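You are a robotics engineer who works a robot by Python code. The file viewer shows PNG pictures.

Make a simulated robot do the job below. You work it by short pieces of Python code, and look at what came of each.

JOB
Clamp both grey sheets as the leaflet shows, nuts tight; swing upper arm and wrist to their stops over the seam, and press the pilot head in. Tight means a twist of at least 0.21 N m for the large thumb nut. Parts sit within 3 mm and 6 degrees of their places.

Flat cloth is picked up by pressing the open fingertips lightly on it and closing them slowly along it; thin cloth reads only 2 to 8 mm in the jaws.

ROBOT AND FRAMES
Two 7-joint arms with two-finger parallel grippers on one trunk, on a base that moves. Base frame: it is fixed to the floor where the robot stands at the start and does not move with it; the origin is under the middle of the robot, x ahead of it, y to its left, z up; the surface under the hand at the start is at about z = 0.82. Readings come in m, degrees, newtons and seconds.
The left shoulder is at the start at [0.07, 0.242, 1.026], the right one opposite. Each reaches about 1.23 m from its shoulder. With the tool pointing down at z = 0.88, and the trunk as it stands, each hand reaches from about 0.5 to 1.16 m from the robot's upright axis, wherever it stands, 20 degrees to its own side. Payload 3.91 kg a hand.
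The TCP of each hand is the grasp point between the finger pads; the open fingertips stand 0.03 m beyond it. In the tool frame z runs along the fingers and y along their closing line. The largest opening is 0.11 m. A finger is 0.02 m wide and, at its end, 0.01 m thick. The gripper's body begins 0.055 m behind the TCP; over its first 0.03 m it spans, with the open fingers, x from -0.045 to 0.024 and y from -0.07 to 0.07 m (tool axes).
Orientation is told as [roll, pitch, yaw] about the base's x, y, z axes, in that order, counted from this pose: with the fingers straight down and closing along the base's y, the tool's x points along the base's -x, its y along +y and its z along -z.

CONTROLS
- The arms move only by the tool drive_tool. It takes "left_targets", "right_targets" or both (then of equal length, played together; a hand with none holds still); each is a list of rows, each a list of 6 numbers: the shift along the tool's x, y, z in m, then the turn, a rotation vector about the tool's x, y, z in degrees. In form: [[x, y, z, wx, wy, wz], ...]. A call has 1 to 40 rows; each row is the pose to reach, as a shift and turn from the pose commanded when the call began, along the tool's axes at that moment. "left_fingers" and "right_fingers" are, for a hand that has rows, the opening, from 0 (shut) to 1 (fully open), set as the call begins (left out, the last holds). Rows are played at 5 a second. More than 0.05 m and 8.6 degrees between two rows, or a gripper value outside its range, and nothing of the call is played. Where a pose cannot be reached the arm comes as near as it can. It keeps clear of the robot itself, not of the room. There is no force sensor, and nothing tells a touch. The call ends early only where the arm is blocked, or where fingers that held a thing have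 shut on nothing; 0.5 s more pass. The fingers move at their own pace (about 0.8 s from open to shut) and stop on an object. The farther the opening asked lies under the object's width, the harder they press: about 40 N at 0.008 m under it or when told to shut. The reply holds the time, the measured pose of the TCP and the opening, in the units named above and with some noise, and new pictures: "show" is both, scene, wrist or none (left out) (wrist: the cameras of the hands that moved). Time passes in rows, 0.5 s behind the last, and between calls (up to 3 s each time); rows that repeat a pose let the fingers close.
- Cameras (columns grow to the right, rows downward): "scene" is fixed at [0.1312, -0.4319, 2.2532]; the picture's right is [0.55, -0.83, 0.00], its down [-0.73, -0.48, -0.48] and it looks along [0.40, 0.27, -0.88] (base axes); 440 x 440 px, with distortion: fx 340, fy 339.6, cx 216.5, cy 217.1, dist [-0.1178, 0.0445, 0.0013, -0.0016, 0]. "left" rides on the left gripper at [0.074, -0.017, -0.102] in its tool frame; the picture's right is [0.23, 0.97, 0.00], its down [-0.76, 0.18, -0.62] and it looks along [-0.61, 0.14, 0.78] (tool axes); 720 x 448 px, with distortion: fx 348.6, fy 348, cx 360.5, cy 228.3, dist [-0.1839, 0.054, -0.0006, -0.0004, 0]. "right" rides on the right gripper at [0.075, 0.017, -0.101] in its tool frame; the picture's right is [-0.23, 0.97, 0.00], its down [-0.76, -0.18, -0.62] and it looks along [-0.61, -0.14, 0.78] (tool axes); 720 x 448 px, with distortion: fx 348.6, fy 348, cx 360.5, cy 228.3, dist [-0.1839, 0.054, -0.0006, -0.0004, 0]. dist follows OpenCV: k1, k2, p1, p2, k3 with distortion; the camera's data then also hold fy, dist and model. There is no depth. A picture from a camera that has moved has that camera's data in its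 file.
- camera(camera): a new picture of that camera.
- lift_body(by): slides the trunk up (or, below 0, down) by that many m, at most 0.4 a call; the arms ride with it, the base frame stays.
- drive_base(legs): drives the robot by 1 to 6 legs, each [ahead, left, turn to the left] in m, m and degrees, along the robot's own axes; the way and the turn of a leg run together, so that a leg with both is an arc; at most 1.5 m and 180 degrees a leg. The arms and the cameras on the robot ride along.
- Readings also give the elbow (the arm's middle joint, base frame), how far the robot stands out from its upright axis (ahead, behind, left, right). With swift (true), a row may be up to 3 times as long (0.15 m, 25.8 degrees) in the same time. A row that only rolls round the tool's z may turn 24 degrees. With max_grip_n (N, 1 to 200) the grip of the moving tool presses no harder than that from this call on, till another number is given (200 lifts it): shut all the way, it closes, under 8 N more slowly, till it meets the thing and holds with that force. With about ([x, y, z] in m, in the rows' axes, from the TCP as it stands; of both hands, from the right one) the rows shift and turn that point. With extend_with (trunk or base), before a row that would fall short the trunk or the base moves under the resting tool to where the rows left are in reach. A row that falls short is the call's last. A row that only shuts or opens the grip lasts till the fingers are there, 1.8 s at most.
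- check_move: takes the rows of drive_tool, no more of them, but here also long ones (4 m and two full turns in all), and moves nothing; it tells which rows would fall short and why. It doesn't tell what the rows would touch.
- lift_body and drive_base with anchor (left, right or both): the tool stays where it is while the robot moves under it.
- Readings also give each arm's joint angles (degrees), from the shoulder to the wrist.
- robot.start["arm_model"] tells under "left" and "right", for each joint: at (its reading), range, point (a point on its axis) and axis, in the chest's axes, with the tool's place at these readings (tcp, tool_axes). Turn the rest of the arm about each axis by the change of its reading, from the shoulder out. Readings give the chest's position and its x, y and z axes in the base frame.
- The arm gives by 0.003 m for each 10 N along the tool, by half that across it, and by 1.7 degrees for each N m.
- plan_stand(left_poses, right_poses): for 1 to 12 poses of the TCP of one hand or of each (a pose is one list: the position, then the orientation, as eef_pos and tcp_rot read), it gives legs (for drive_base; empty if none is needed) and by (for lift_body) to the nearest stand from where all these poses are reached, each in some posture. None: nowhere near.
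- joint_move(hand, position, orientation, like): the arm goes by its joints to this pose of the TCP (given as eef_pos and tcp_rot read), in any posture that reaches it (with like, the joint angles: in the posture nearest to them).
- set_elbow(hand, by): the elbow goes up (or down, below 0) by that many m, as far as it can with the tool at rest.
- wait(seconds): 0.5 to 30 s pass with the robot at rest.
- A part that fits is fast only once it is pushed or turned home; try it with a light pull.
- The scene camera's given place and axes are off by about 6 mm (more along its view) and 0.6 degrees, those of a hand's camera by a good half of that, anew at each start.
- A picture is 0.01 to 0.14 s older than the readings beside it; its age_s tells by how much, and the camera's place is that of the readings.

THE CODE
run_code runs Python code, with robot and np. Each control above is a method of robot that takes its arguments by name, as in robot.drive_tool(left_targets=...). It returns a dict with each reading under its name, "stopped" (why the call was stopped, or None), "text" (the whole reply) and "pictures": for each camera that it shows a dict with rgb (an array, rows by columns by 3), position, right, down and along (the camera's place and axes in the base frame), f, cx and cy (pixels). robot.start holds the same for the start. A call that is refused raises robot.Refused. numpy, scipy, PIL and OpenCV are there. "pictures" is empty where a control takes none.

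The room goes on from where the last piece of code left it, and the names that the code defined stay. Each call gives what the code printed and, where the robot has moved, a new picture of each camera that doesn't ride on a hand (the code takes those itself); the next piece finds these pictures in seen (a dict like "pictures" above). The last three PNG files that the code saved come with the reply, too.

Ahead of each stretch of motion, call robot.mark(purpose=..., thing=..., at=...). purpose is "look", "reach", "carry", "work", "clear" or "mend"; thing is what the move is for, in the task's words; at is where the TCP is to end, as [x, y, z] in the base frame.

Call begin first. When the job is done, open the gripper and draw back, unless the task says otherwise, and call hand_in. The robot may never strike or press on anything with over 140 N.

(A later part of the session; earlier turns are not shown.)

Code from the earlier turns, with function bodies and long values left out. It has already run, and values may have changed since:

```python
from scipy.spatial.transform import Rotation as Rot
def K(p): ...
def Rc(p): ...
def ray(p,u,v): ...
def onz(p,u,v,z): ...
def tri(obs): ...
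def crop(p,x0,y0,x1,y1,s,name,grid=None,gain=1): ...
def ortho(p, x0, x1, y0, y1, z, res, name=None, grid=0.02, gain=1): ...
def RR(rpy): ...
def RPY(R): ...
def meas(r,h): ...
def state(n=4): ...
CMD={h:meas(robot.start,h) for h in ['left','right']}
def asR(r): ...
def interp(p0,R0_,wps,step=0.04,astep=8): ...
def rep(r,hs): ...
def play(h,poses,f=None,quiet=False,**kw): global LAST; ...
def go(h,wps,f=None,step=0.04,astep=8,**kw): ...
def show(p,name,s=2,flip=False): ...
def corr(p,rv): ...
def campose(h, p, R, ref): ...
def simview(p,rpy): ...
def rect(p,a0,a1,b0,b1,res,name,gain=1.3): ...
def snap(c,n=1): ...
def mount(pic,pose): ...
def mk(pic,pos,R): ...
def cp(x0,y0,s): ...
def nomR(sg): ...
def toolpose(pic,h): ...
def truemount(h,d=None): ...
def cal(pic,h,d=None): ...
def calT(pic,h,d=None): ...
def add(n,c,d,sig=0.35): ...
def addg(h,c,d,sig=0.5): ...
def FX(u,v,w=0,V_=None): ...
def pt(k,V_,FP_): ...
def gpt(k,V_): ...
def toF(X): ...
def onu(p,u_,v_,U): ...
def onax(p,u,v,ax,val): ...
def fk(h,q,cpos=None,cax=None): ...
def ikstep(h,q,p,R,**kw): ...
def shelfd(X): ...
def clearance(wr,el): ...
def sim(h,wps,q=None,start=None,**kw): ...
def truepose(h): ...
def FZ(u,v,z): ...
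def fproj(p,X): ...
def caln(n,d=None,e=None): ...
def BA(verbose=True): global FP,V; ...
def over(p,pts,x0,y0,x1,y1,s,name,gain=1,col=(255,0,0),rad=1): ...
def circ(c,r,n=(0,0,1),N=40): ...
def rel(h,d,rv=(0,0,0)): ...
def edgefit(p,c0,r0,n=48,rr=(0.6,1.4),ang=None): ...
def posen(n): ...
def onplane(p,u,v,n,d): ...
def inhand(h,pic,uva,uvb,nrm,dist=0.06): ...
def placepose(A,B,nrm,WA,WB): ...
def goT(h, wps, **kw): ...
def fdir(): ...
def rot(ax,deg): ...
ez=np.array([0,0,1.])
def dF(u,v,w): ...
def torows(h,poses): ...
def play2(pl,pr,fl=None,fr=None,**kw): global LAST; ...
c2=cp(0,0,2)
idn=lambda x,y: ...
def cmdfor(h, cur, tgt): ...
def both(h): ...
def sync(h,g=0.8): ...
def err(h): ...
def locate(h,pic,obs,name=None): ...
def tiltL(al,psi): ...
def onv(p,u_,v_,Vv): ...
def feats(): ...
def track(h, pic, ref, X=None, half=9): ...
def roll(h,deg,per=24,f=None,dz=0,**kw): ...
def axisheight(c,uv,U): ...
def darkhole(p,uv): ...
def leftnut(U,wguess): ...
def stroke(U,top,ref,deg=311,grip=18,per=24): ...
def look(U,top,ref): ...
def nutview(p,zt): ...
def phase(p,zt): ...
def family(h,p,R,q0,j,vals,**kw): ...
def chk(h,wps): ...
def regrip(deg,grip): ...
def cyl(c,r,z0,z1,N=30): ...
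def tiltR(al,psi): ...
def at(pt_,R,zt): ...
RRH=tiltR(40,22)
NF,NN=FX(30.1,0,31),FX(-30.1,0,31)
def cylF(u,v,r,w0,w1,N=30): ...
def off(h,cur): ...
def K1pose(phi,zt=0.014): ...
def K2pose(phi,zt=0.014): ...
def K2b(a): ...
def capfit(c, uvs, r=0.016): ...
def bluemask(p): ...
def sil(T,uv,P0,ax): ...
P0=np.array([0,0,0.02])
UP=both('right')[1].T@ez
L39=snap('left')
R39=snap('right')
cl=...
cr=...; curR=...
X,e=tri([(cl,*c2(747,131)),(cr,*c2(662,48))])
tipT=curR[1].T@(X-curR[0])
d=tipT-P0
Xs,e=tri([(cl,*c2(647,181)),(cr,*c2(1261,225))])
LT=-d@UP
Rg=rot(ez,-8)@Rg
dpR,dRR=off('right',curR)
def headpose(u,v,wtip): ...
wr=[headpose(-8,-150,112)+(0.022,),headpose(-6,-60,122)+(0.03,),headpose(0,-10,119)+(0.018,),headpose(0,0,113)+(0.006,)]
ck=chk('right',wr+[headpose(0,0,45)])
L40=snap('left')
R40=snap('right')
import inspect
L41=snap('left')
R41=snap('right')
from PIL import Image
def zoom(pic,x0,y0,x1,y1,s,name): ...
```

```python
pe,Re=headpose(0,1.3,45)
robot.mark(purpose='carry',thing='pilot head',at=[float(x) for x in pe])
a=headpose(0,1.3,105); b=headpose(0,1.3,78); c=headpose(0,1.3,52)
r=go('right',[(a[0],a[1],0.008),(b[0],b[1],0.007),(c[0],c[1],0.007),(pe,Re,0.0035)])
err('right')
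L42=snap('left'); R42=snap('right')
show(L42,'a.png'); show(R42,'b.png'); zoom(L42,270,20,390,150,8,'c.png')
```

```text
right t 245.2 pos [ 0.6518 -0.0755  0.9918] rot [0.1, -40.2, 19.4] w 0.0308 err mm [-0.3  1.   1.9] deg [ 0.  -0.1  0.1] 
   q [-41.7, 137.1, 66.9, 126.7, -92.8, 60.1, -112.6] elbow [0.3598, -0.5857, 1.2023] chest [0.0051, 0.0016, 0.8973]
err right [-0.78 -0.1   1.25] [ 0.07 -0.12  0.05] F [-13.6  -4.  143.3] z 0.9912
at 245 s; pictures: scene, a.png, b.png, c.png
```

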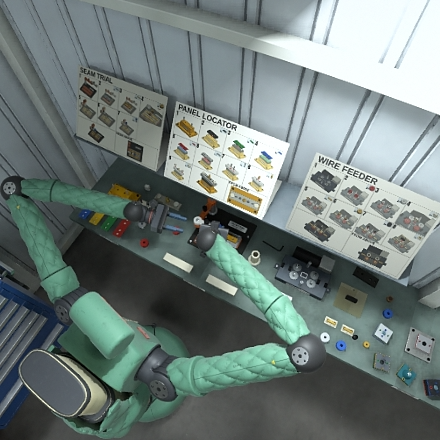

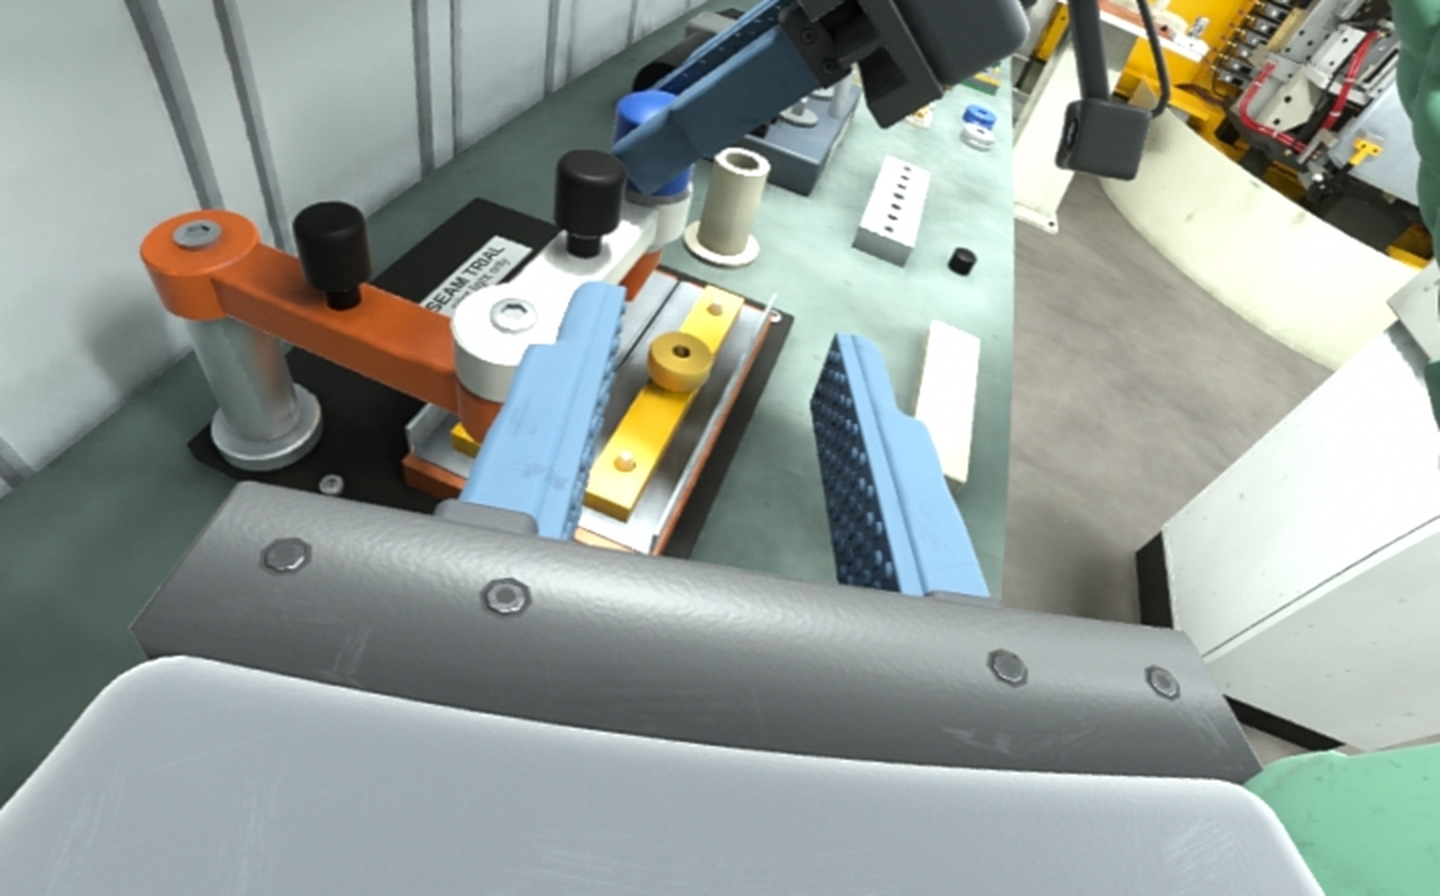

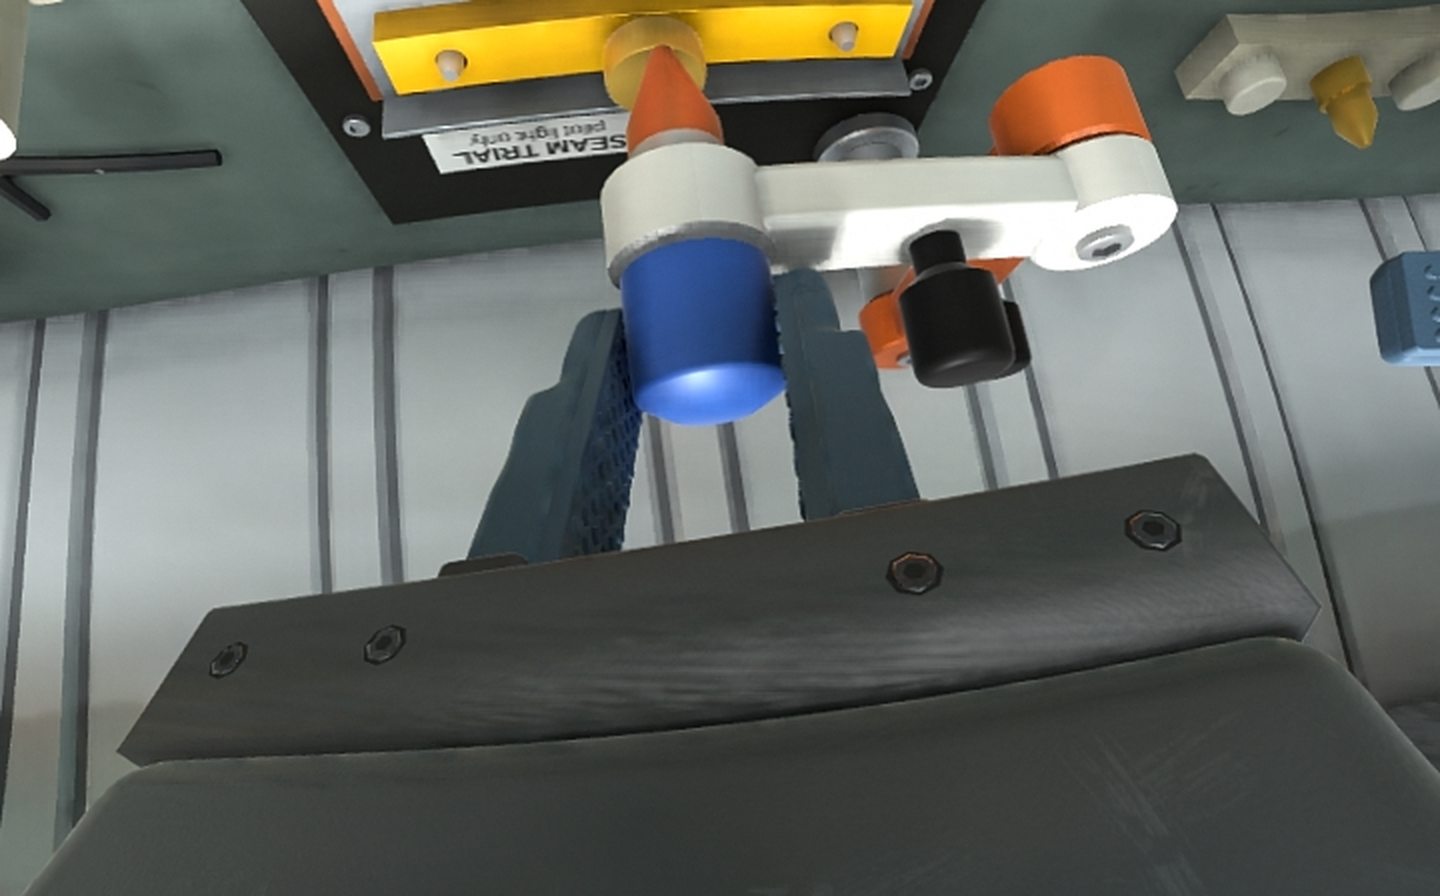

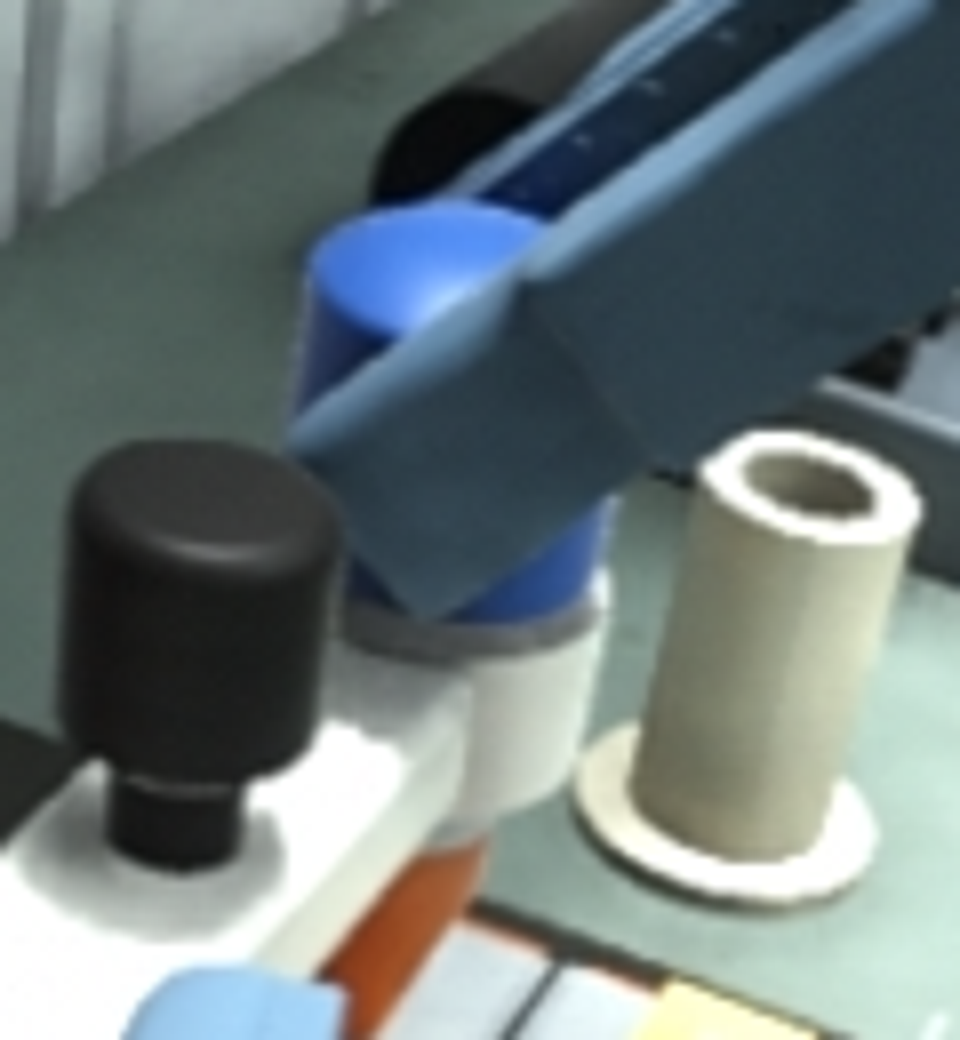

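```python
pe,Re=headpose(2.0,1.8,35.5)
robot.mark(purpose='work',thing='pilot head',at=[float(x) for x in headpose(0,1.3,43.3)[0]])
r=go('right',[(pe,Re,0.002)])
for i in range(3): err('right')
L43=snap('left'); R43=snap('right')
show(L43,'a.png'); zoom(R43,280,0,430,230,5,'b.png'); zoom(L43,270,20,390,150,8,'c.png')
```

```text
right t 246.4 pos [ 0.6523 -0.0774  0.989 ] rot [0.0, -40.3, 19.4] w 0.0308 err mm [-1.7 -1.6  8.6] deg [-0.  -0.3  0. ] 
   q [-41.9, 137.3, 66.5, 126.7, -93.3, 59.8, -112.3] elbow [0.3601, -0.5843, 1.1968] chest [0.005, -0.0001, 0.8978]
err right [-2.   -1.73  8.24] [ 0.02 -0.28 -0.05] F [-13.   -5.  140.8] z 0.9887
err right [-2.   -1.73  8.24] [ 0.02 -0.28 -0.05] F [-13.   -5.  140.8] z 0.9887
err right [-2.   -1.73  8.24] [ 0.02 -0.28 -0.05] F [-13.   -5.  140.8] z 0.9887
at 246 s; pictures: scene, a.png, b.png, c.png
```

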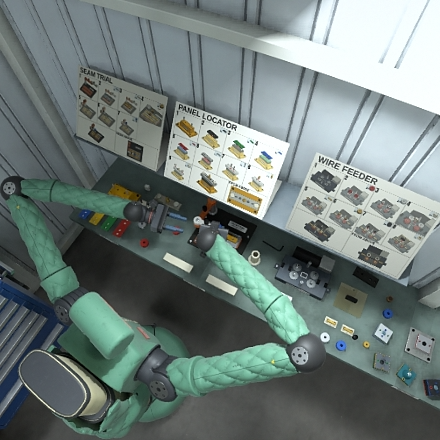

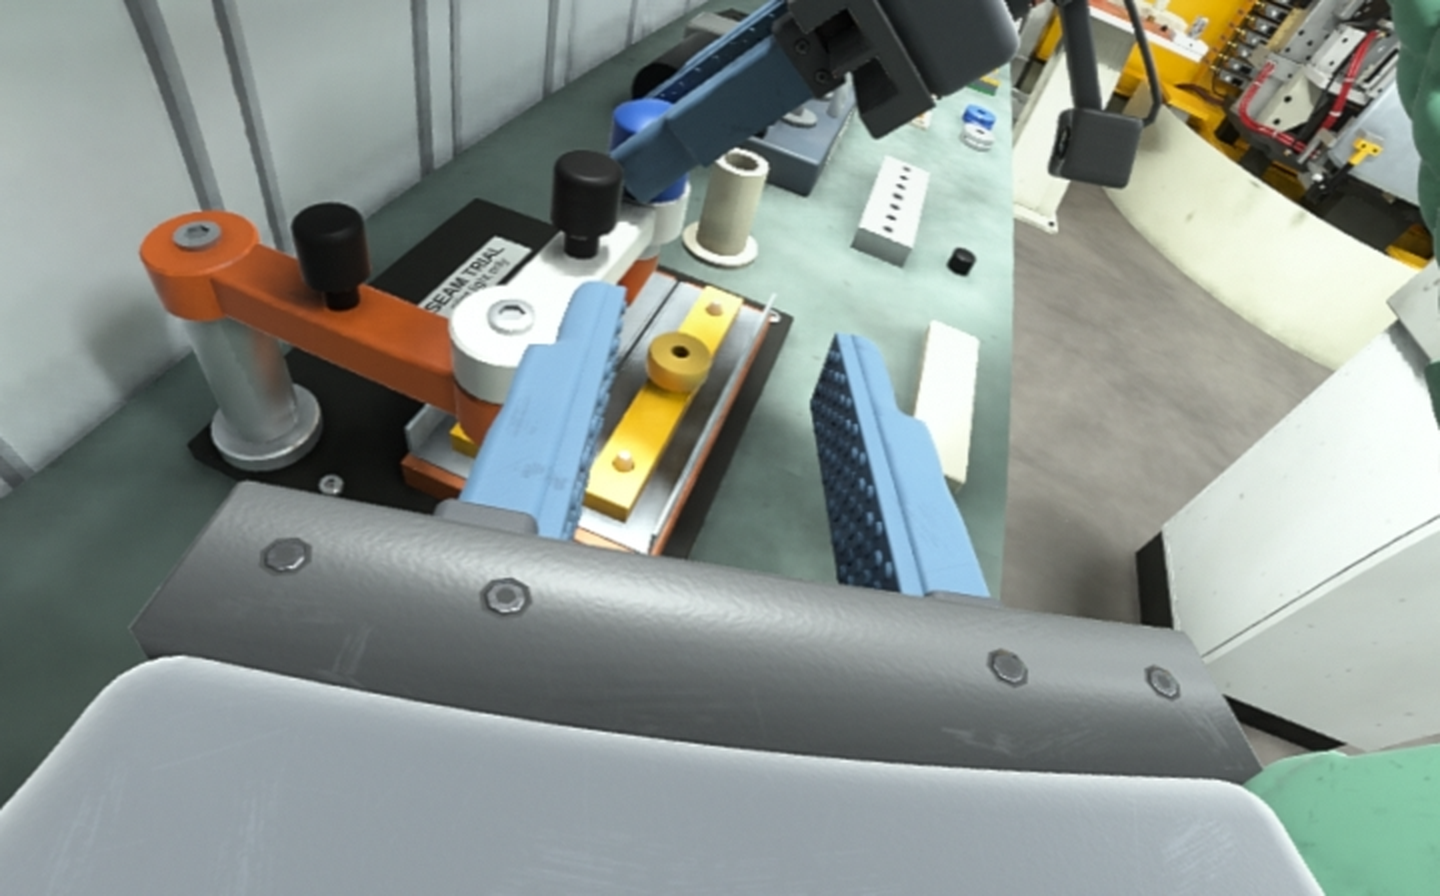

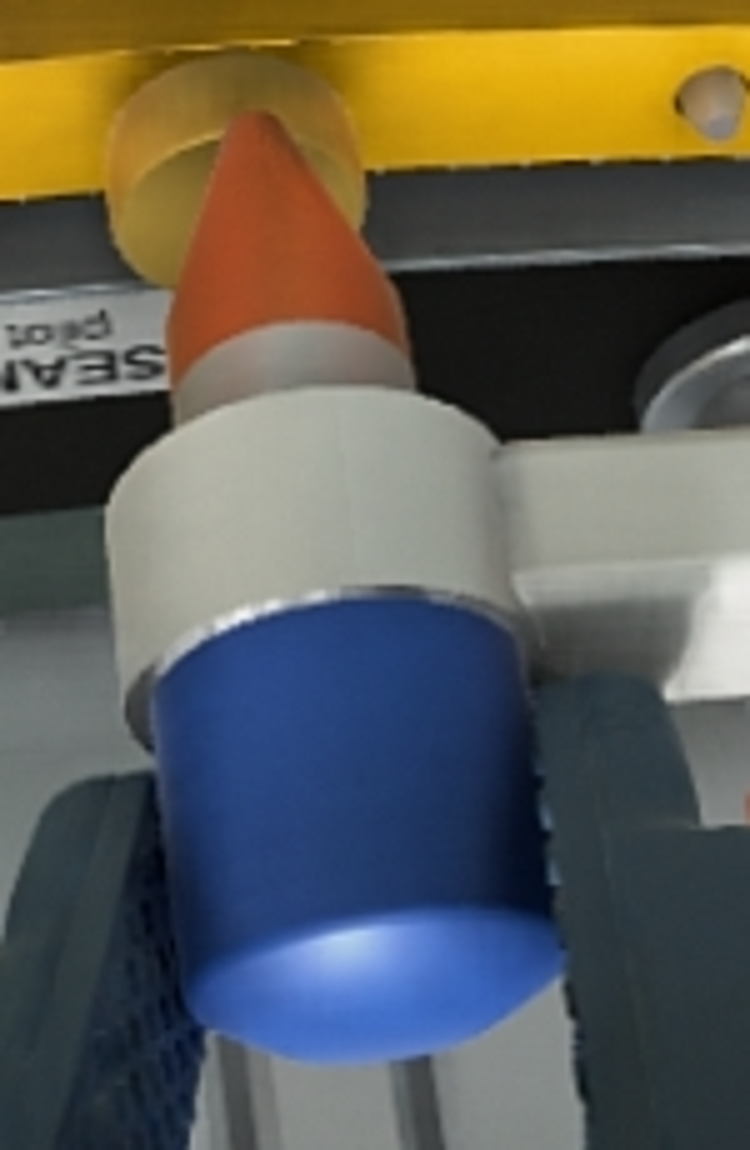

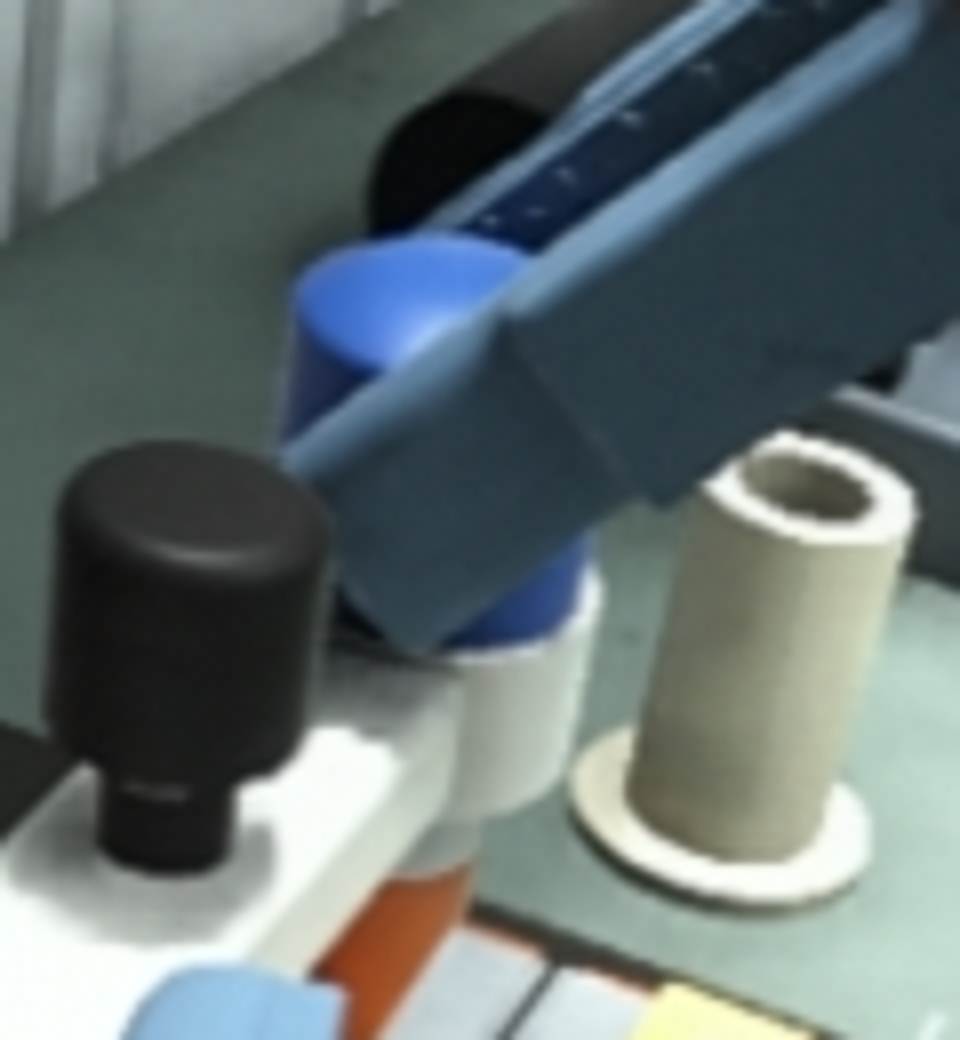

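```python
pe,Re=headpose(0,1.0,46.0)
robot.mark(purpose='work',thing='pilot head',at=[float(x) for x in pe])
r=go('right',[(pe,Re,0.003)])
L44=snap('left'); R44=snap('right')
err('right')
show(L44,'a.png'); zoom(R44,280,0,430,230,5,'b.png'); zoom(L44,270,20,390,150,8,'c.png')
```

```text
right t 247.4 pos [ 0.6528 -0.0774  0.989 ] rot [0.2, -40.0, 19.4] w 0.0308 err mm [ 0.7 -0.6 -1.9] deg [0.  0.1 0.1] 
   q [-41.5, 137.3, 66.4, 126.7, -92.6, 59.8, -112.6] elbow [0.3581, -0.581, 1.2009] chest [0.0052, 0.0, 0.8963]
err right [ 0.42 -0.85 -2.09] [0.   0.08 0.  ] F [-12.5  -5.2 141. ] z 0.9888
at 247 s; pictures: scene, a.png, b.png, c.png
```

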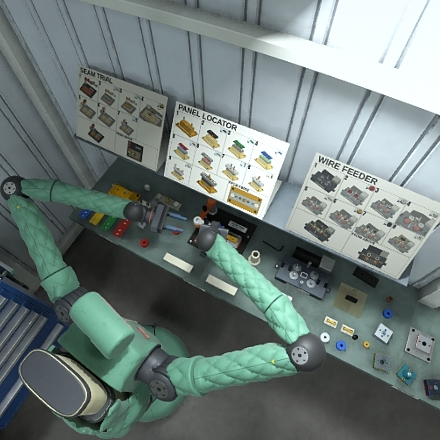

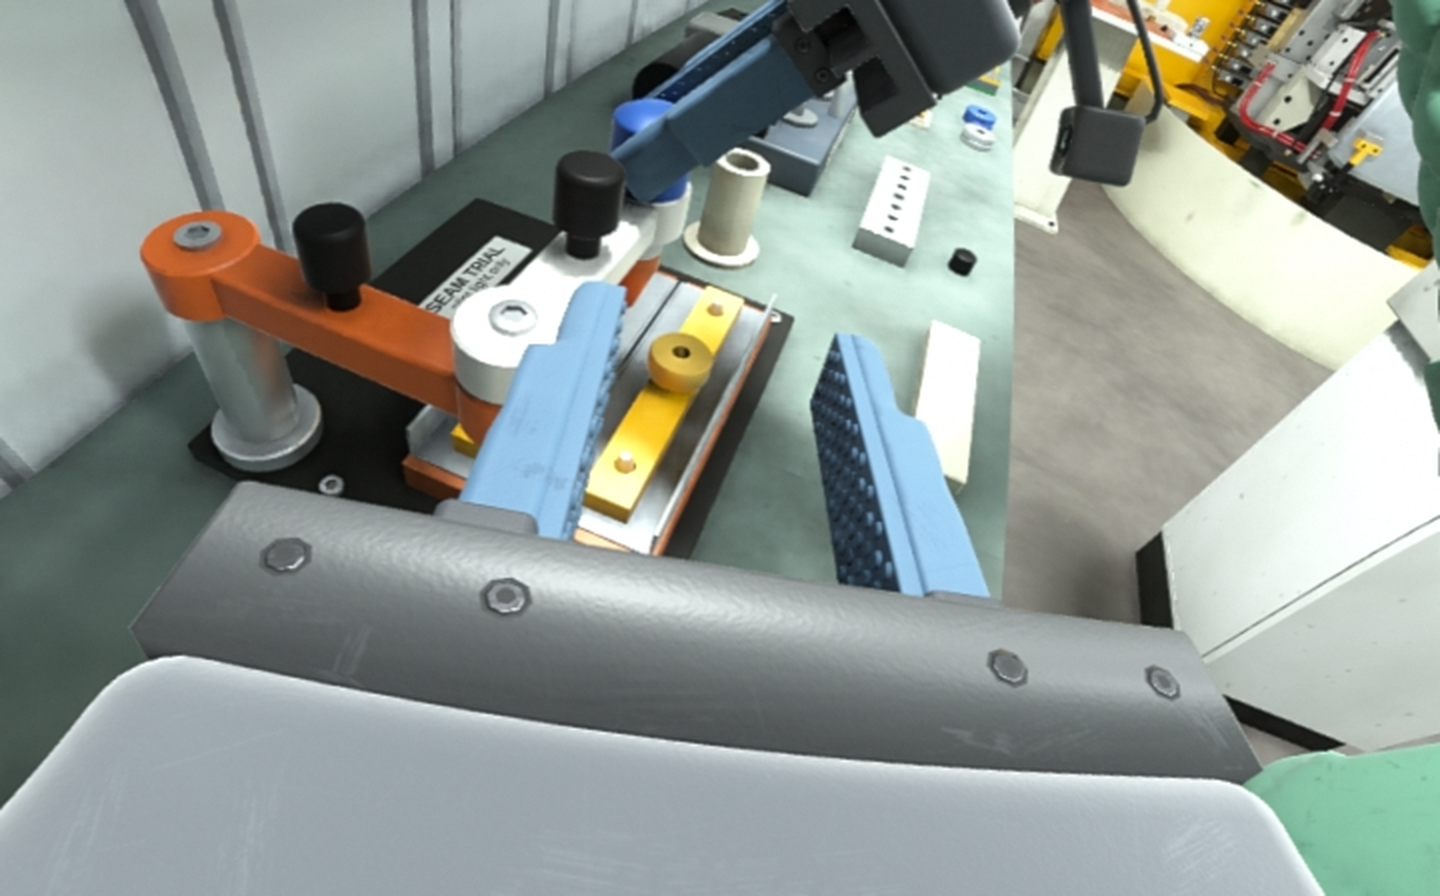

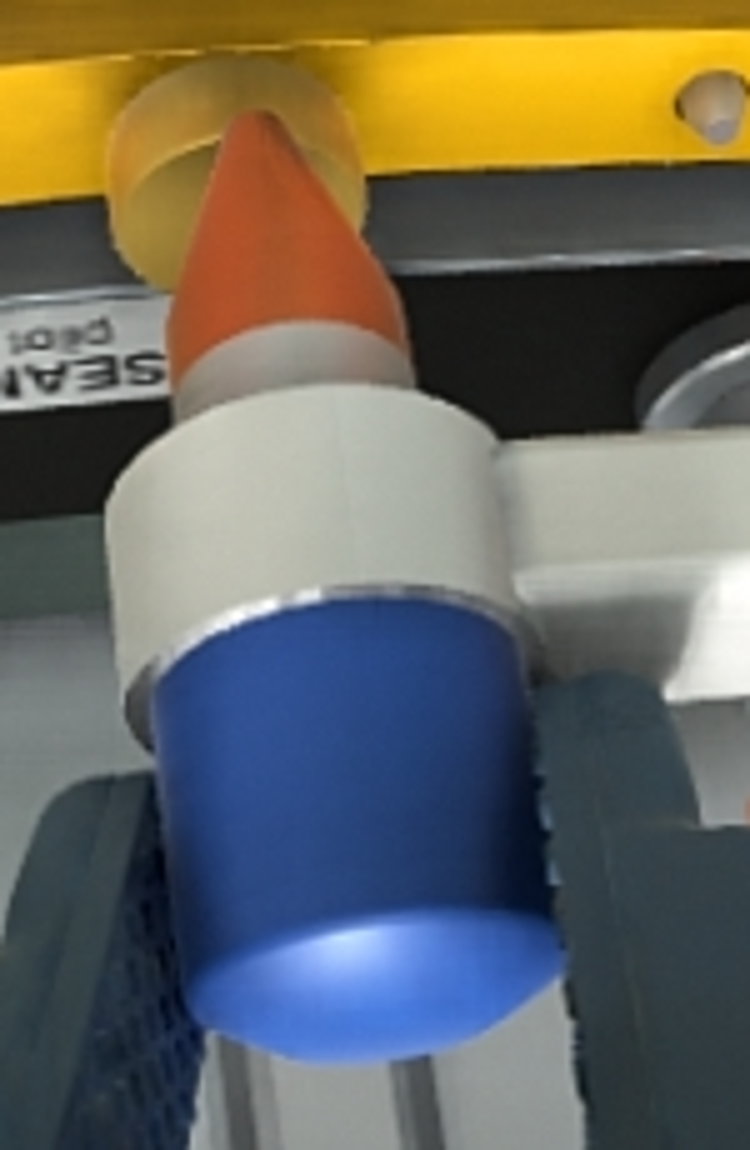

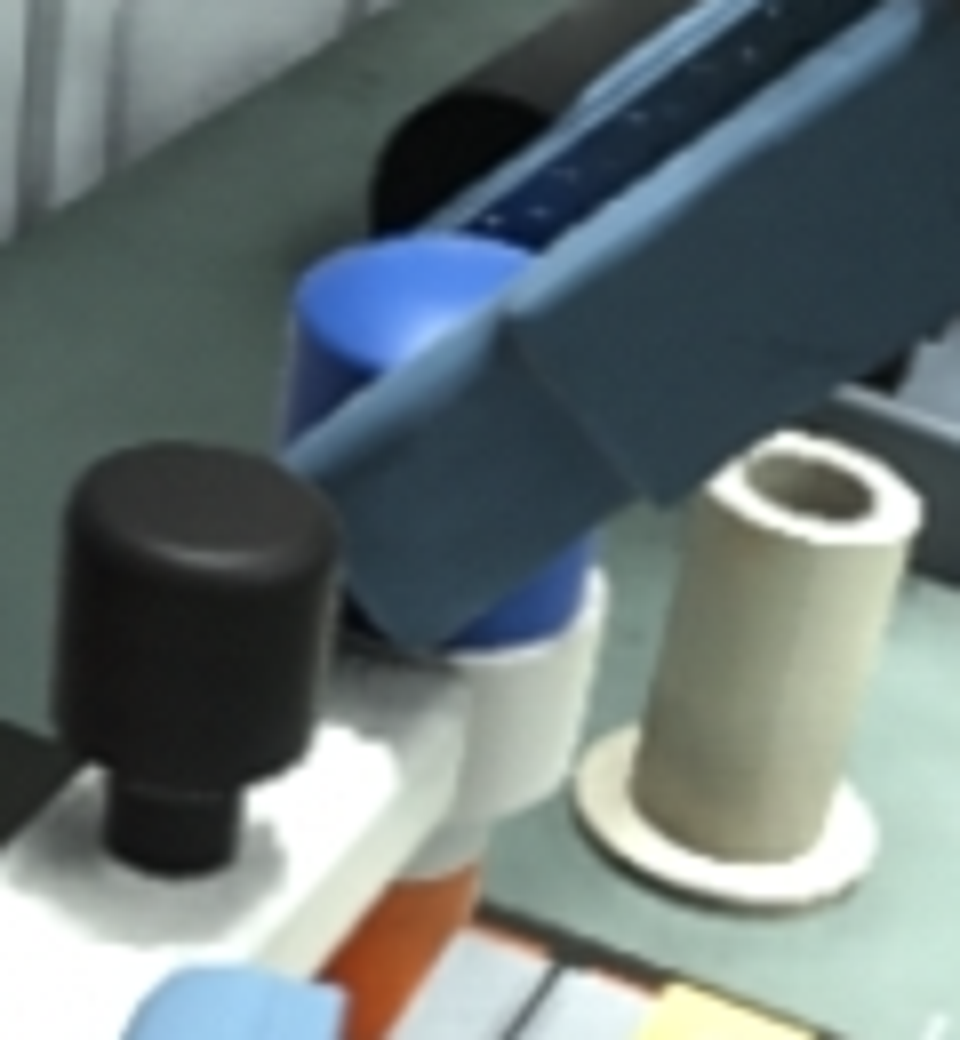

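```python
pr,Rr=CMD['right']; pl,Rl=CMD['left']
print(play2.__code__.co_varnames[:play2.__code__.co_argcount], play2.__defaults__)
pr1=pr+Rr@np.array([0,0,-0.03]); pr2=pr+Rr@np.array([0,0,-0.11])+dF(-15,-10,0)
pl2=pl+Rl@np.array([0,0,-0.07])+np.array([0,0,0.03])
print(toF(pr2),toF(pl2),RPY(Rl))
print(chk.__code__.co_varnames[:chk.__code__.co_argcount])
rowsR=[list(Rr.T@(pr2-pr))+[0,0,0]]; rowsL=[list(Rl.T@(pl2-pl))+[0,0,0]]
print(robot.check_move(left_targets=[[float(x) for x in rowsL[0]]],right_targets=[[float(x) for x in rowsR[0]]])['text'])
```

```text
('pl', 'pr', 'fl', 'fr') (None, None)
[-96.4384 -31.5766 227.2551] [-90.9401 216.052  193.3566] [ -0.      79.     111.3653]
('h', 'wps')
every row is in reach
at 247 s; pictures: scene
```

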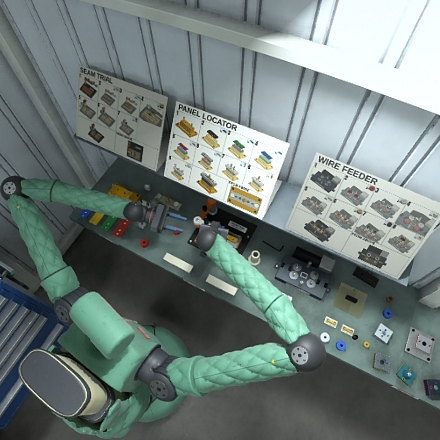

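```python
robot.mark(purpose='clear',thing='pilot head',at=[float(x) for x in pr2])
r=play('right',[(pr,Rr)],f=0.047)
PR=[(pr+(pr1-pr)*0.4,Rr),(pr1,Rr)]+[(pr1+(pr2-pr1)*s,Rr) for s in (0.3,0.6,0.85,1.0)]
PL=[(pl+(pl2-pl)*s,Rl) for s in (0.1,0.27,0.5,0.72,0.9,1.0)]
r=play2(PL,PR)
L45=snap('left'); R45=snap('right')
show(L45,'a.png'); show(R45,'b.png')
```

```text
right t 248.3 pos [ 0.6522 -0.076   0.9922] rot [0.2, -40.0, 19.3] w 0.0468 err mm [0.1 0.8 1.3] deg [0.  0.1 0. ] 
   q [-41.4, 137.3, 66.5, 126.6, -92.4, 60.0, -112.8] elbow [0.3581, -0.5821, 1.2022] chest [0.0049, 0.0, 0.8967]
left t 250.5 pos [0.5539 0.135  1.0426] rot [-0.2, 78.9, 111.0] w 0.0443 err mm [ 0.2 -0.3  1.4] deg [ 0.1  0.  -0.2] 
   q [163.4, 59.9, -146.9, 136.5, -148.7, -12.1, 85.7] elbow [0.1816, 0.7008, 1.1665] chest [0.004, 0.0015, 0.8971]
right t 250.5 pos [ 0.5716 -0.1119  1.0732] rot [0.1, -39.8, 19.4] w 0.0468 err mm [ 0.2 -0.1 -1.9] deg [-0.1  0.2  0.1] 
   q [-33.2, 131.1, 71.7, 129.9, -80.9, 67.0, -117.4] elbow [0.2902, -0.6293, 1.2106] chest [0.004, 0.0015, 0.8971]
at 251 s; pictures: scene, a.png, b.png
```

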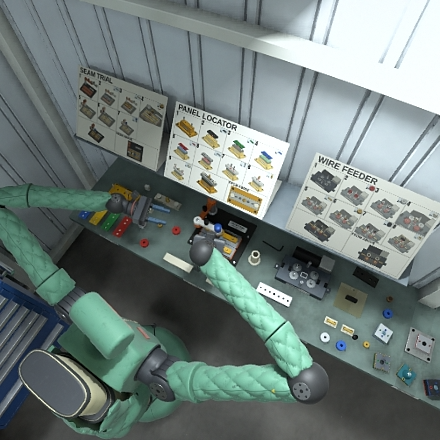

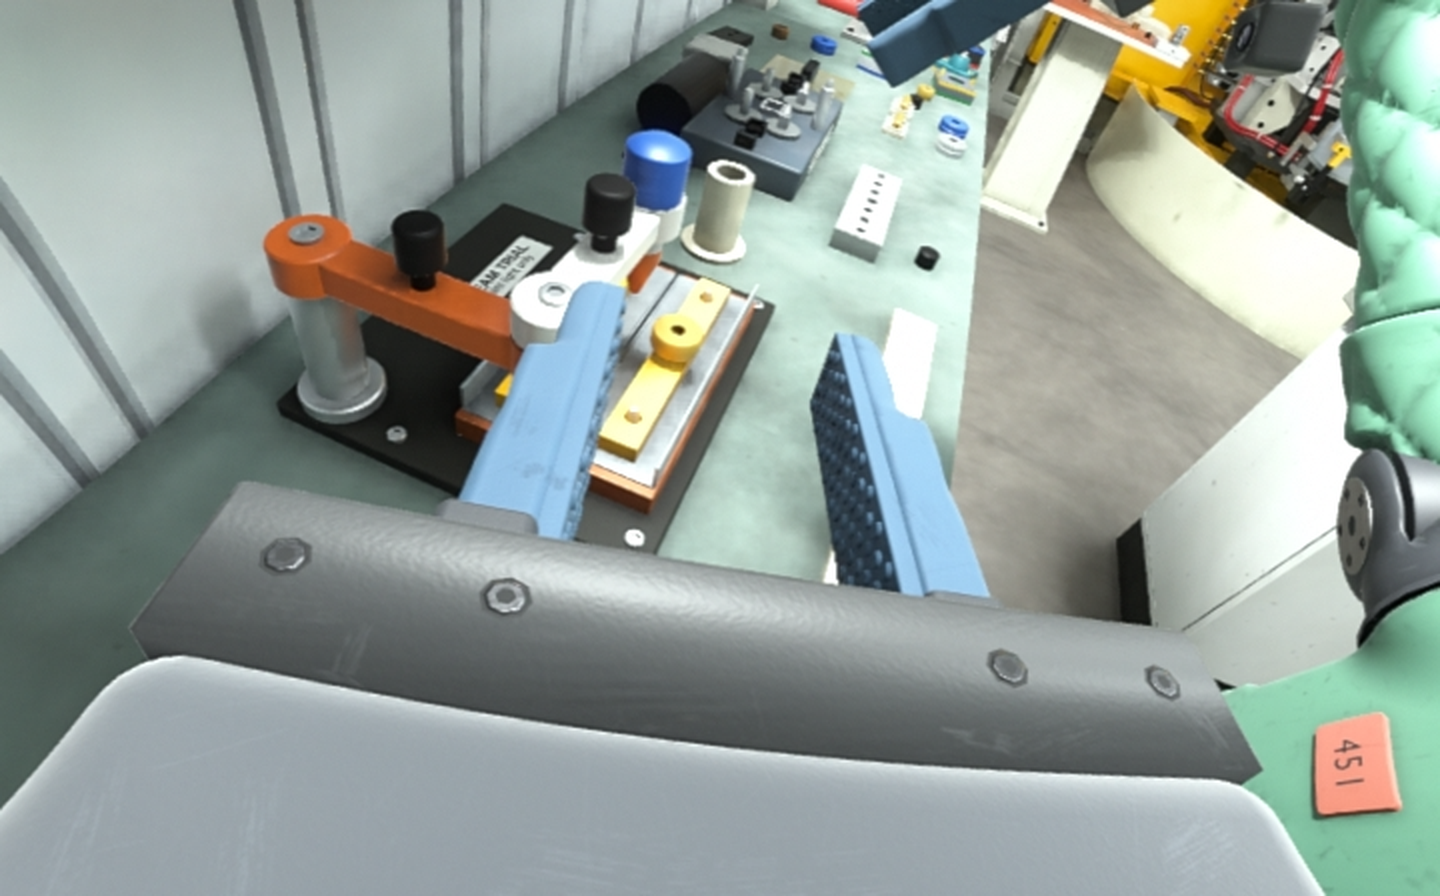

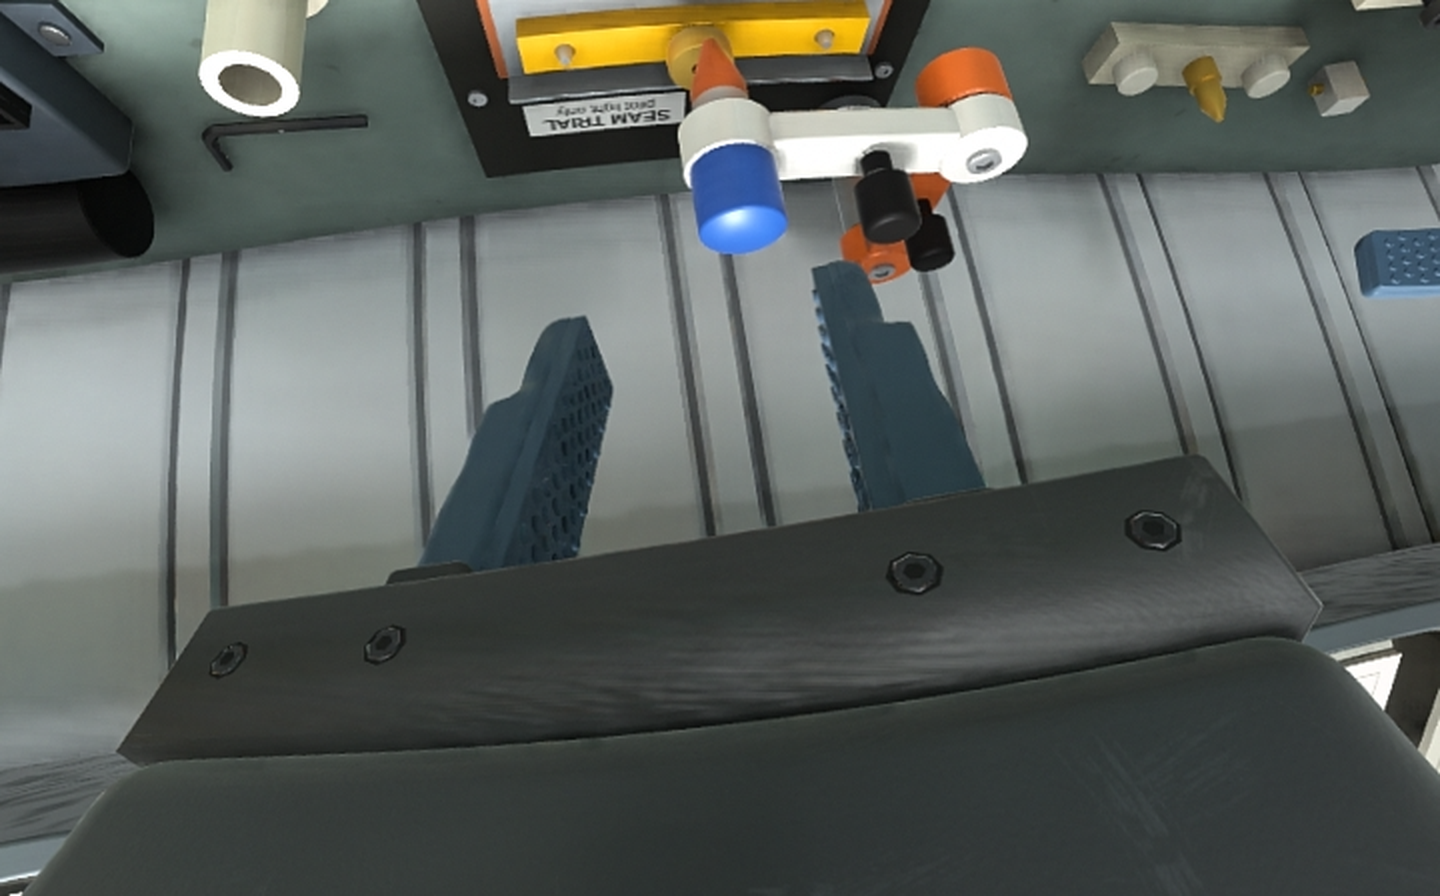

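```python
cL=cal(L45,'left'); cR=cal(R45,'right')
def T(a,b):
    out=tri([(cL,*c2(*a)),(cR,*c2(*b))])
    return out
for n,a,b in [('hub',(554,292),(984,161)),('pivot',(306,232),(882,271)),('tip',(633,293),(709,40))]:
    o=T(a,b)
    X=o[0] if isinstance(o,tuple) else o
    print(n,np.round(toF(X),1))
S0=robot.start['pictures']['scene']; S1=snap('scene')
def cr(p): return Image.fromarray(p['rgb'].astype(np.uint8)).crop((60,150,440,420)).resize((380*3,270*3),Image.BICUBIC)
im=Image.new('RGB',(1140,1620)); im.paste(cr(S0),(0,0)); im.paste(cr(S1),(0,810)); im.save('a.png')
zoom(R45,230,0,530,150,5,'b.png'); zoom(L45,220,50,400,270,5,'c.png')
```

```text
hub [  1.1  98.7 108.3]
pivot [131.6  99.1  89.1]
tip [ 1.  -1.8 42. ]
at 251 s; pictures: a.png, b.png, c.png
```

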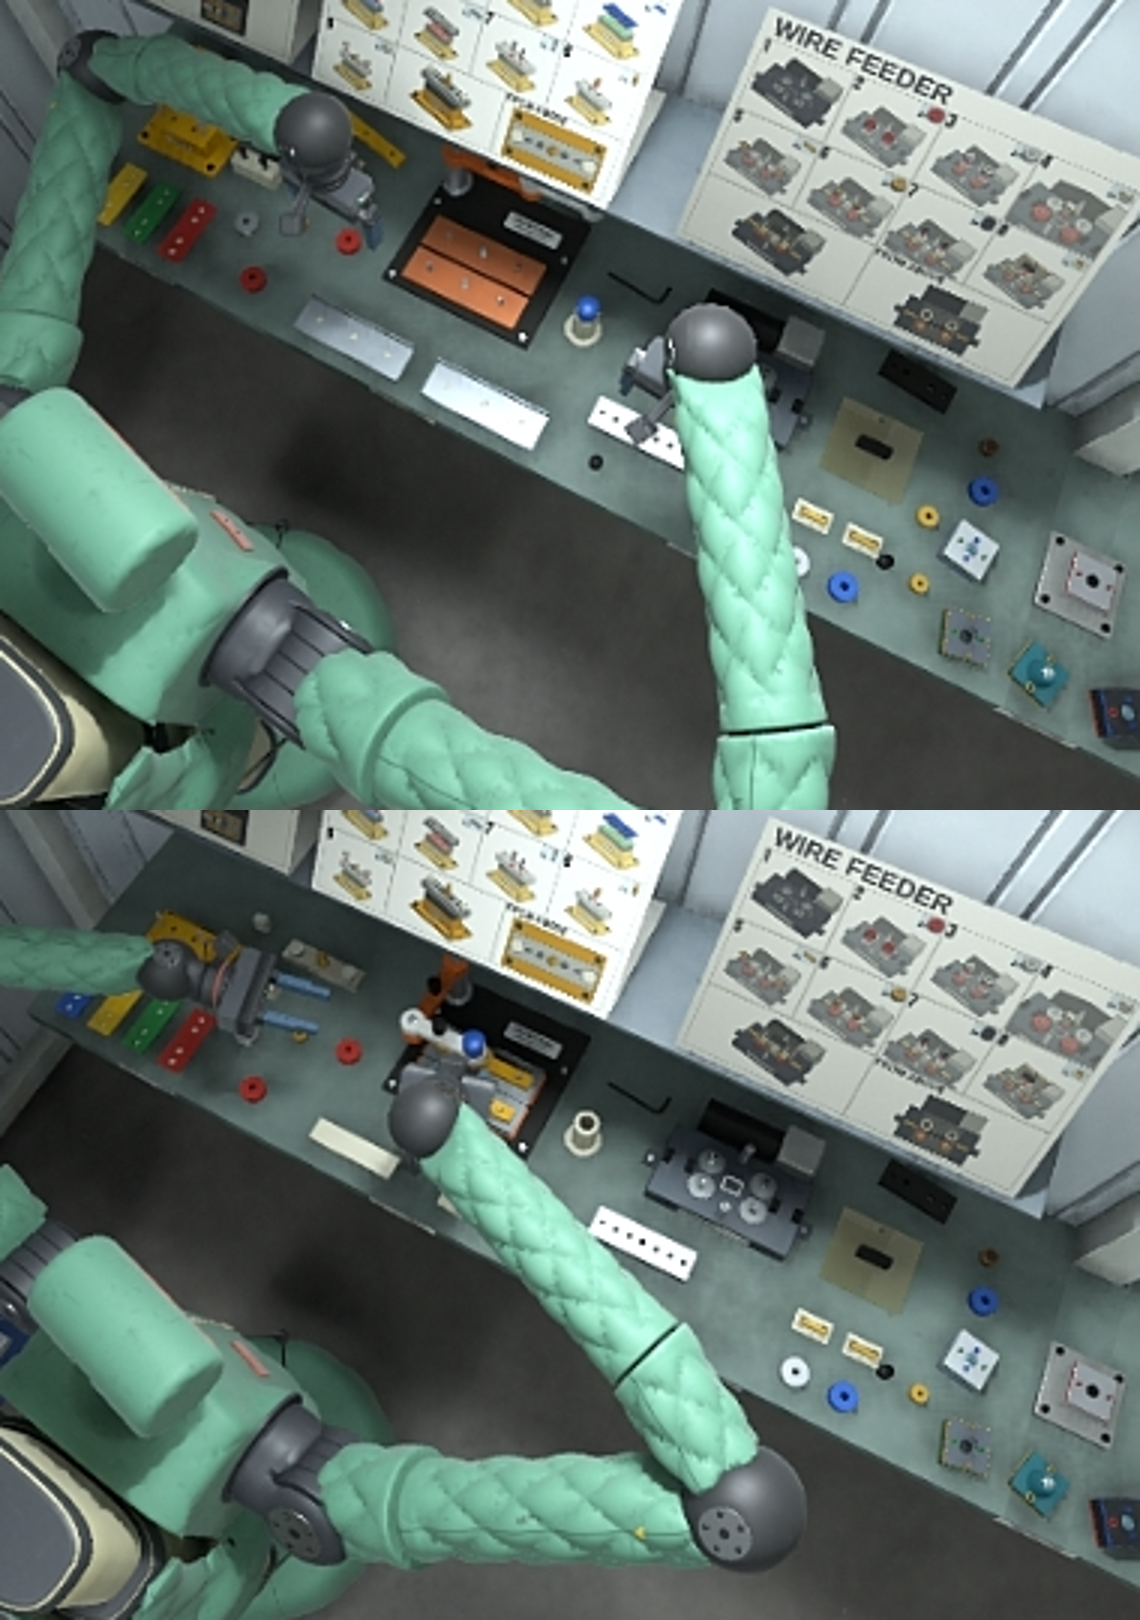

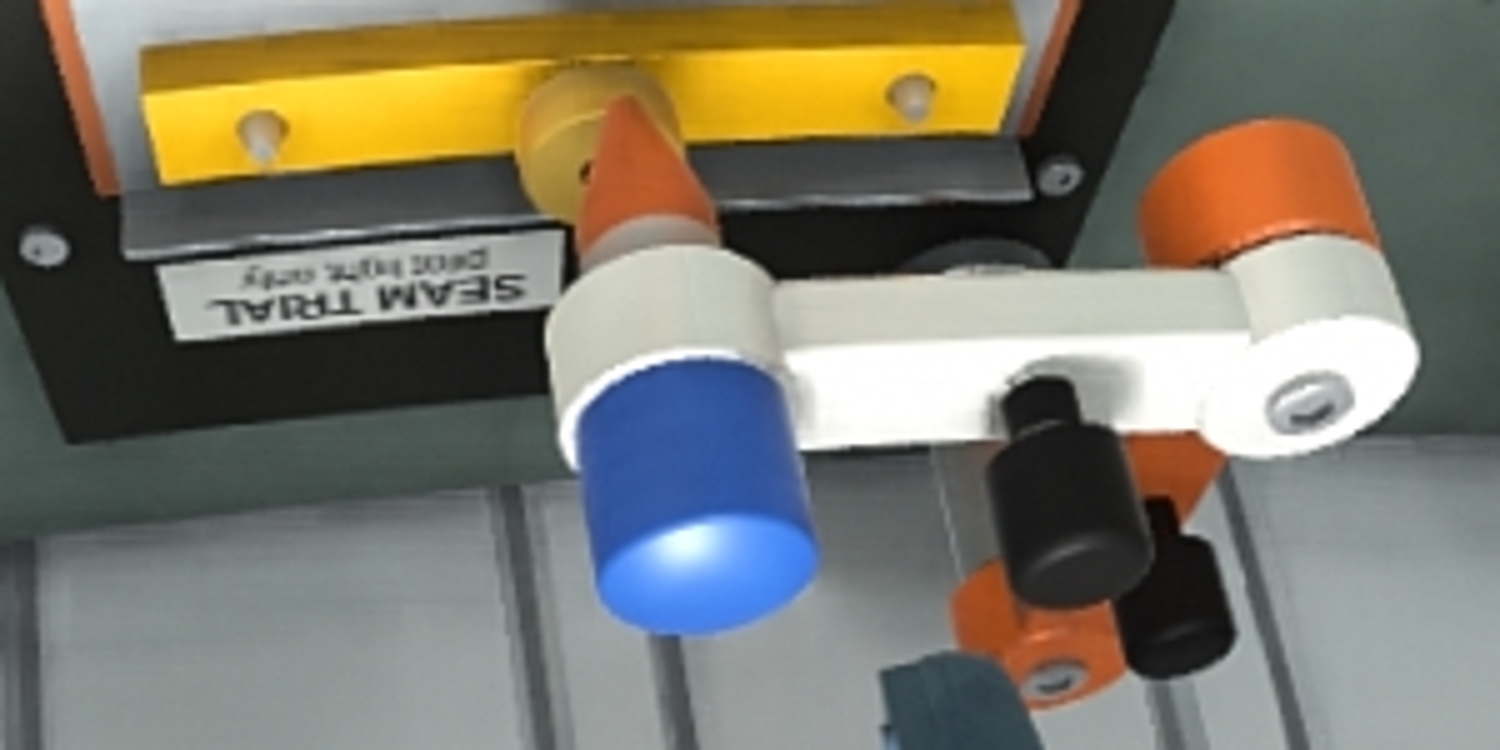

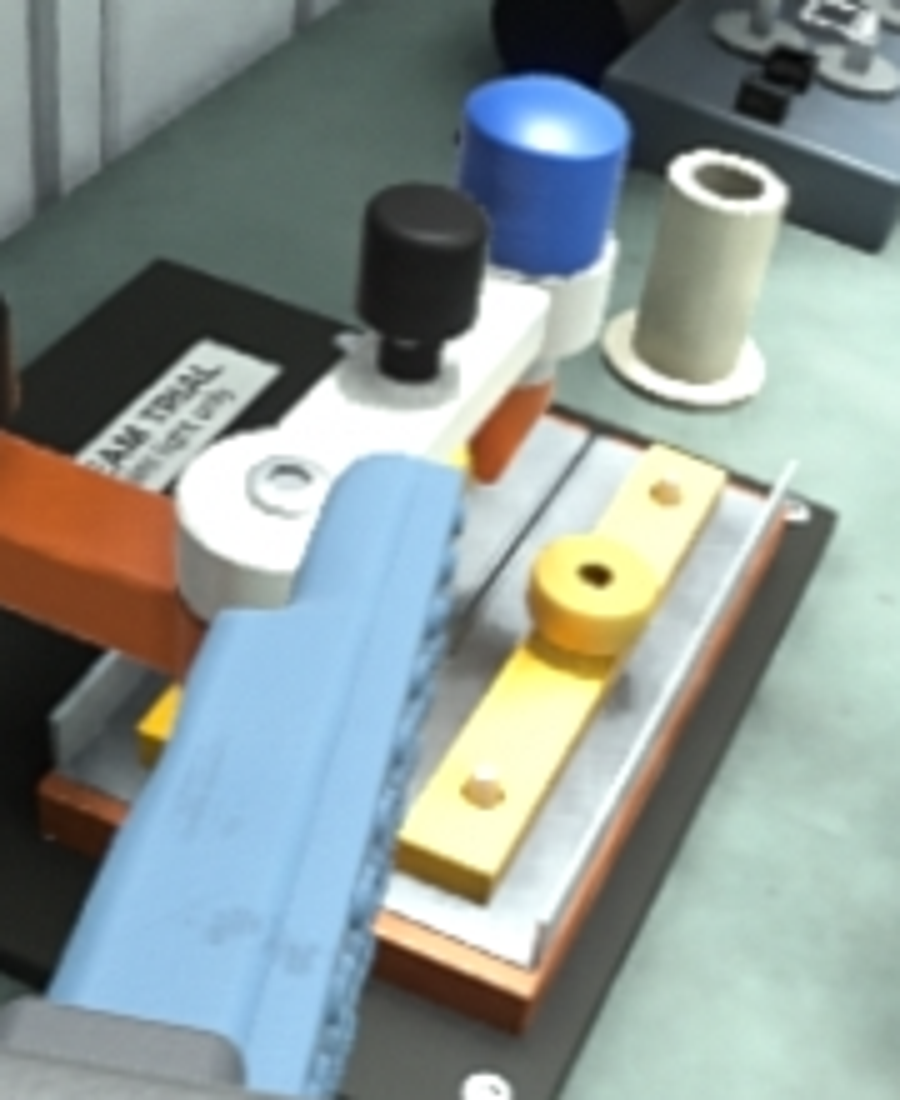

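Request:
hand_in()

```text
Handed in.
```

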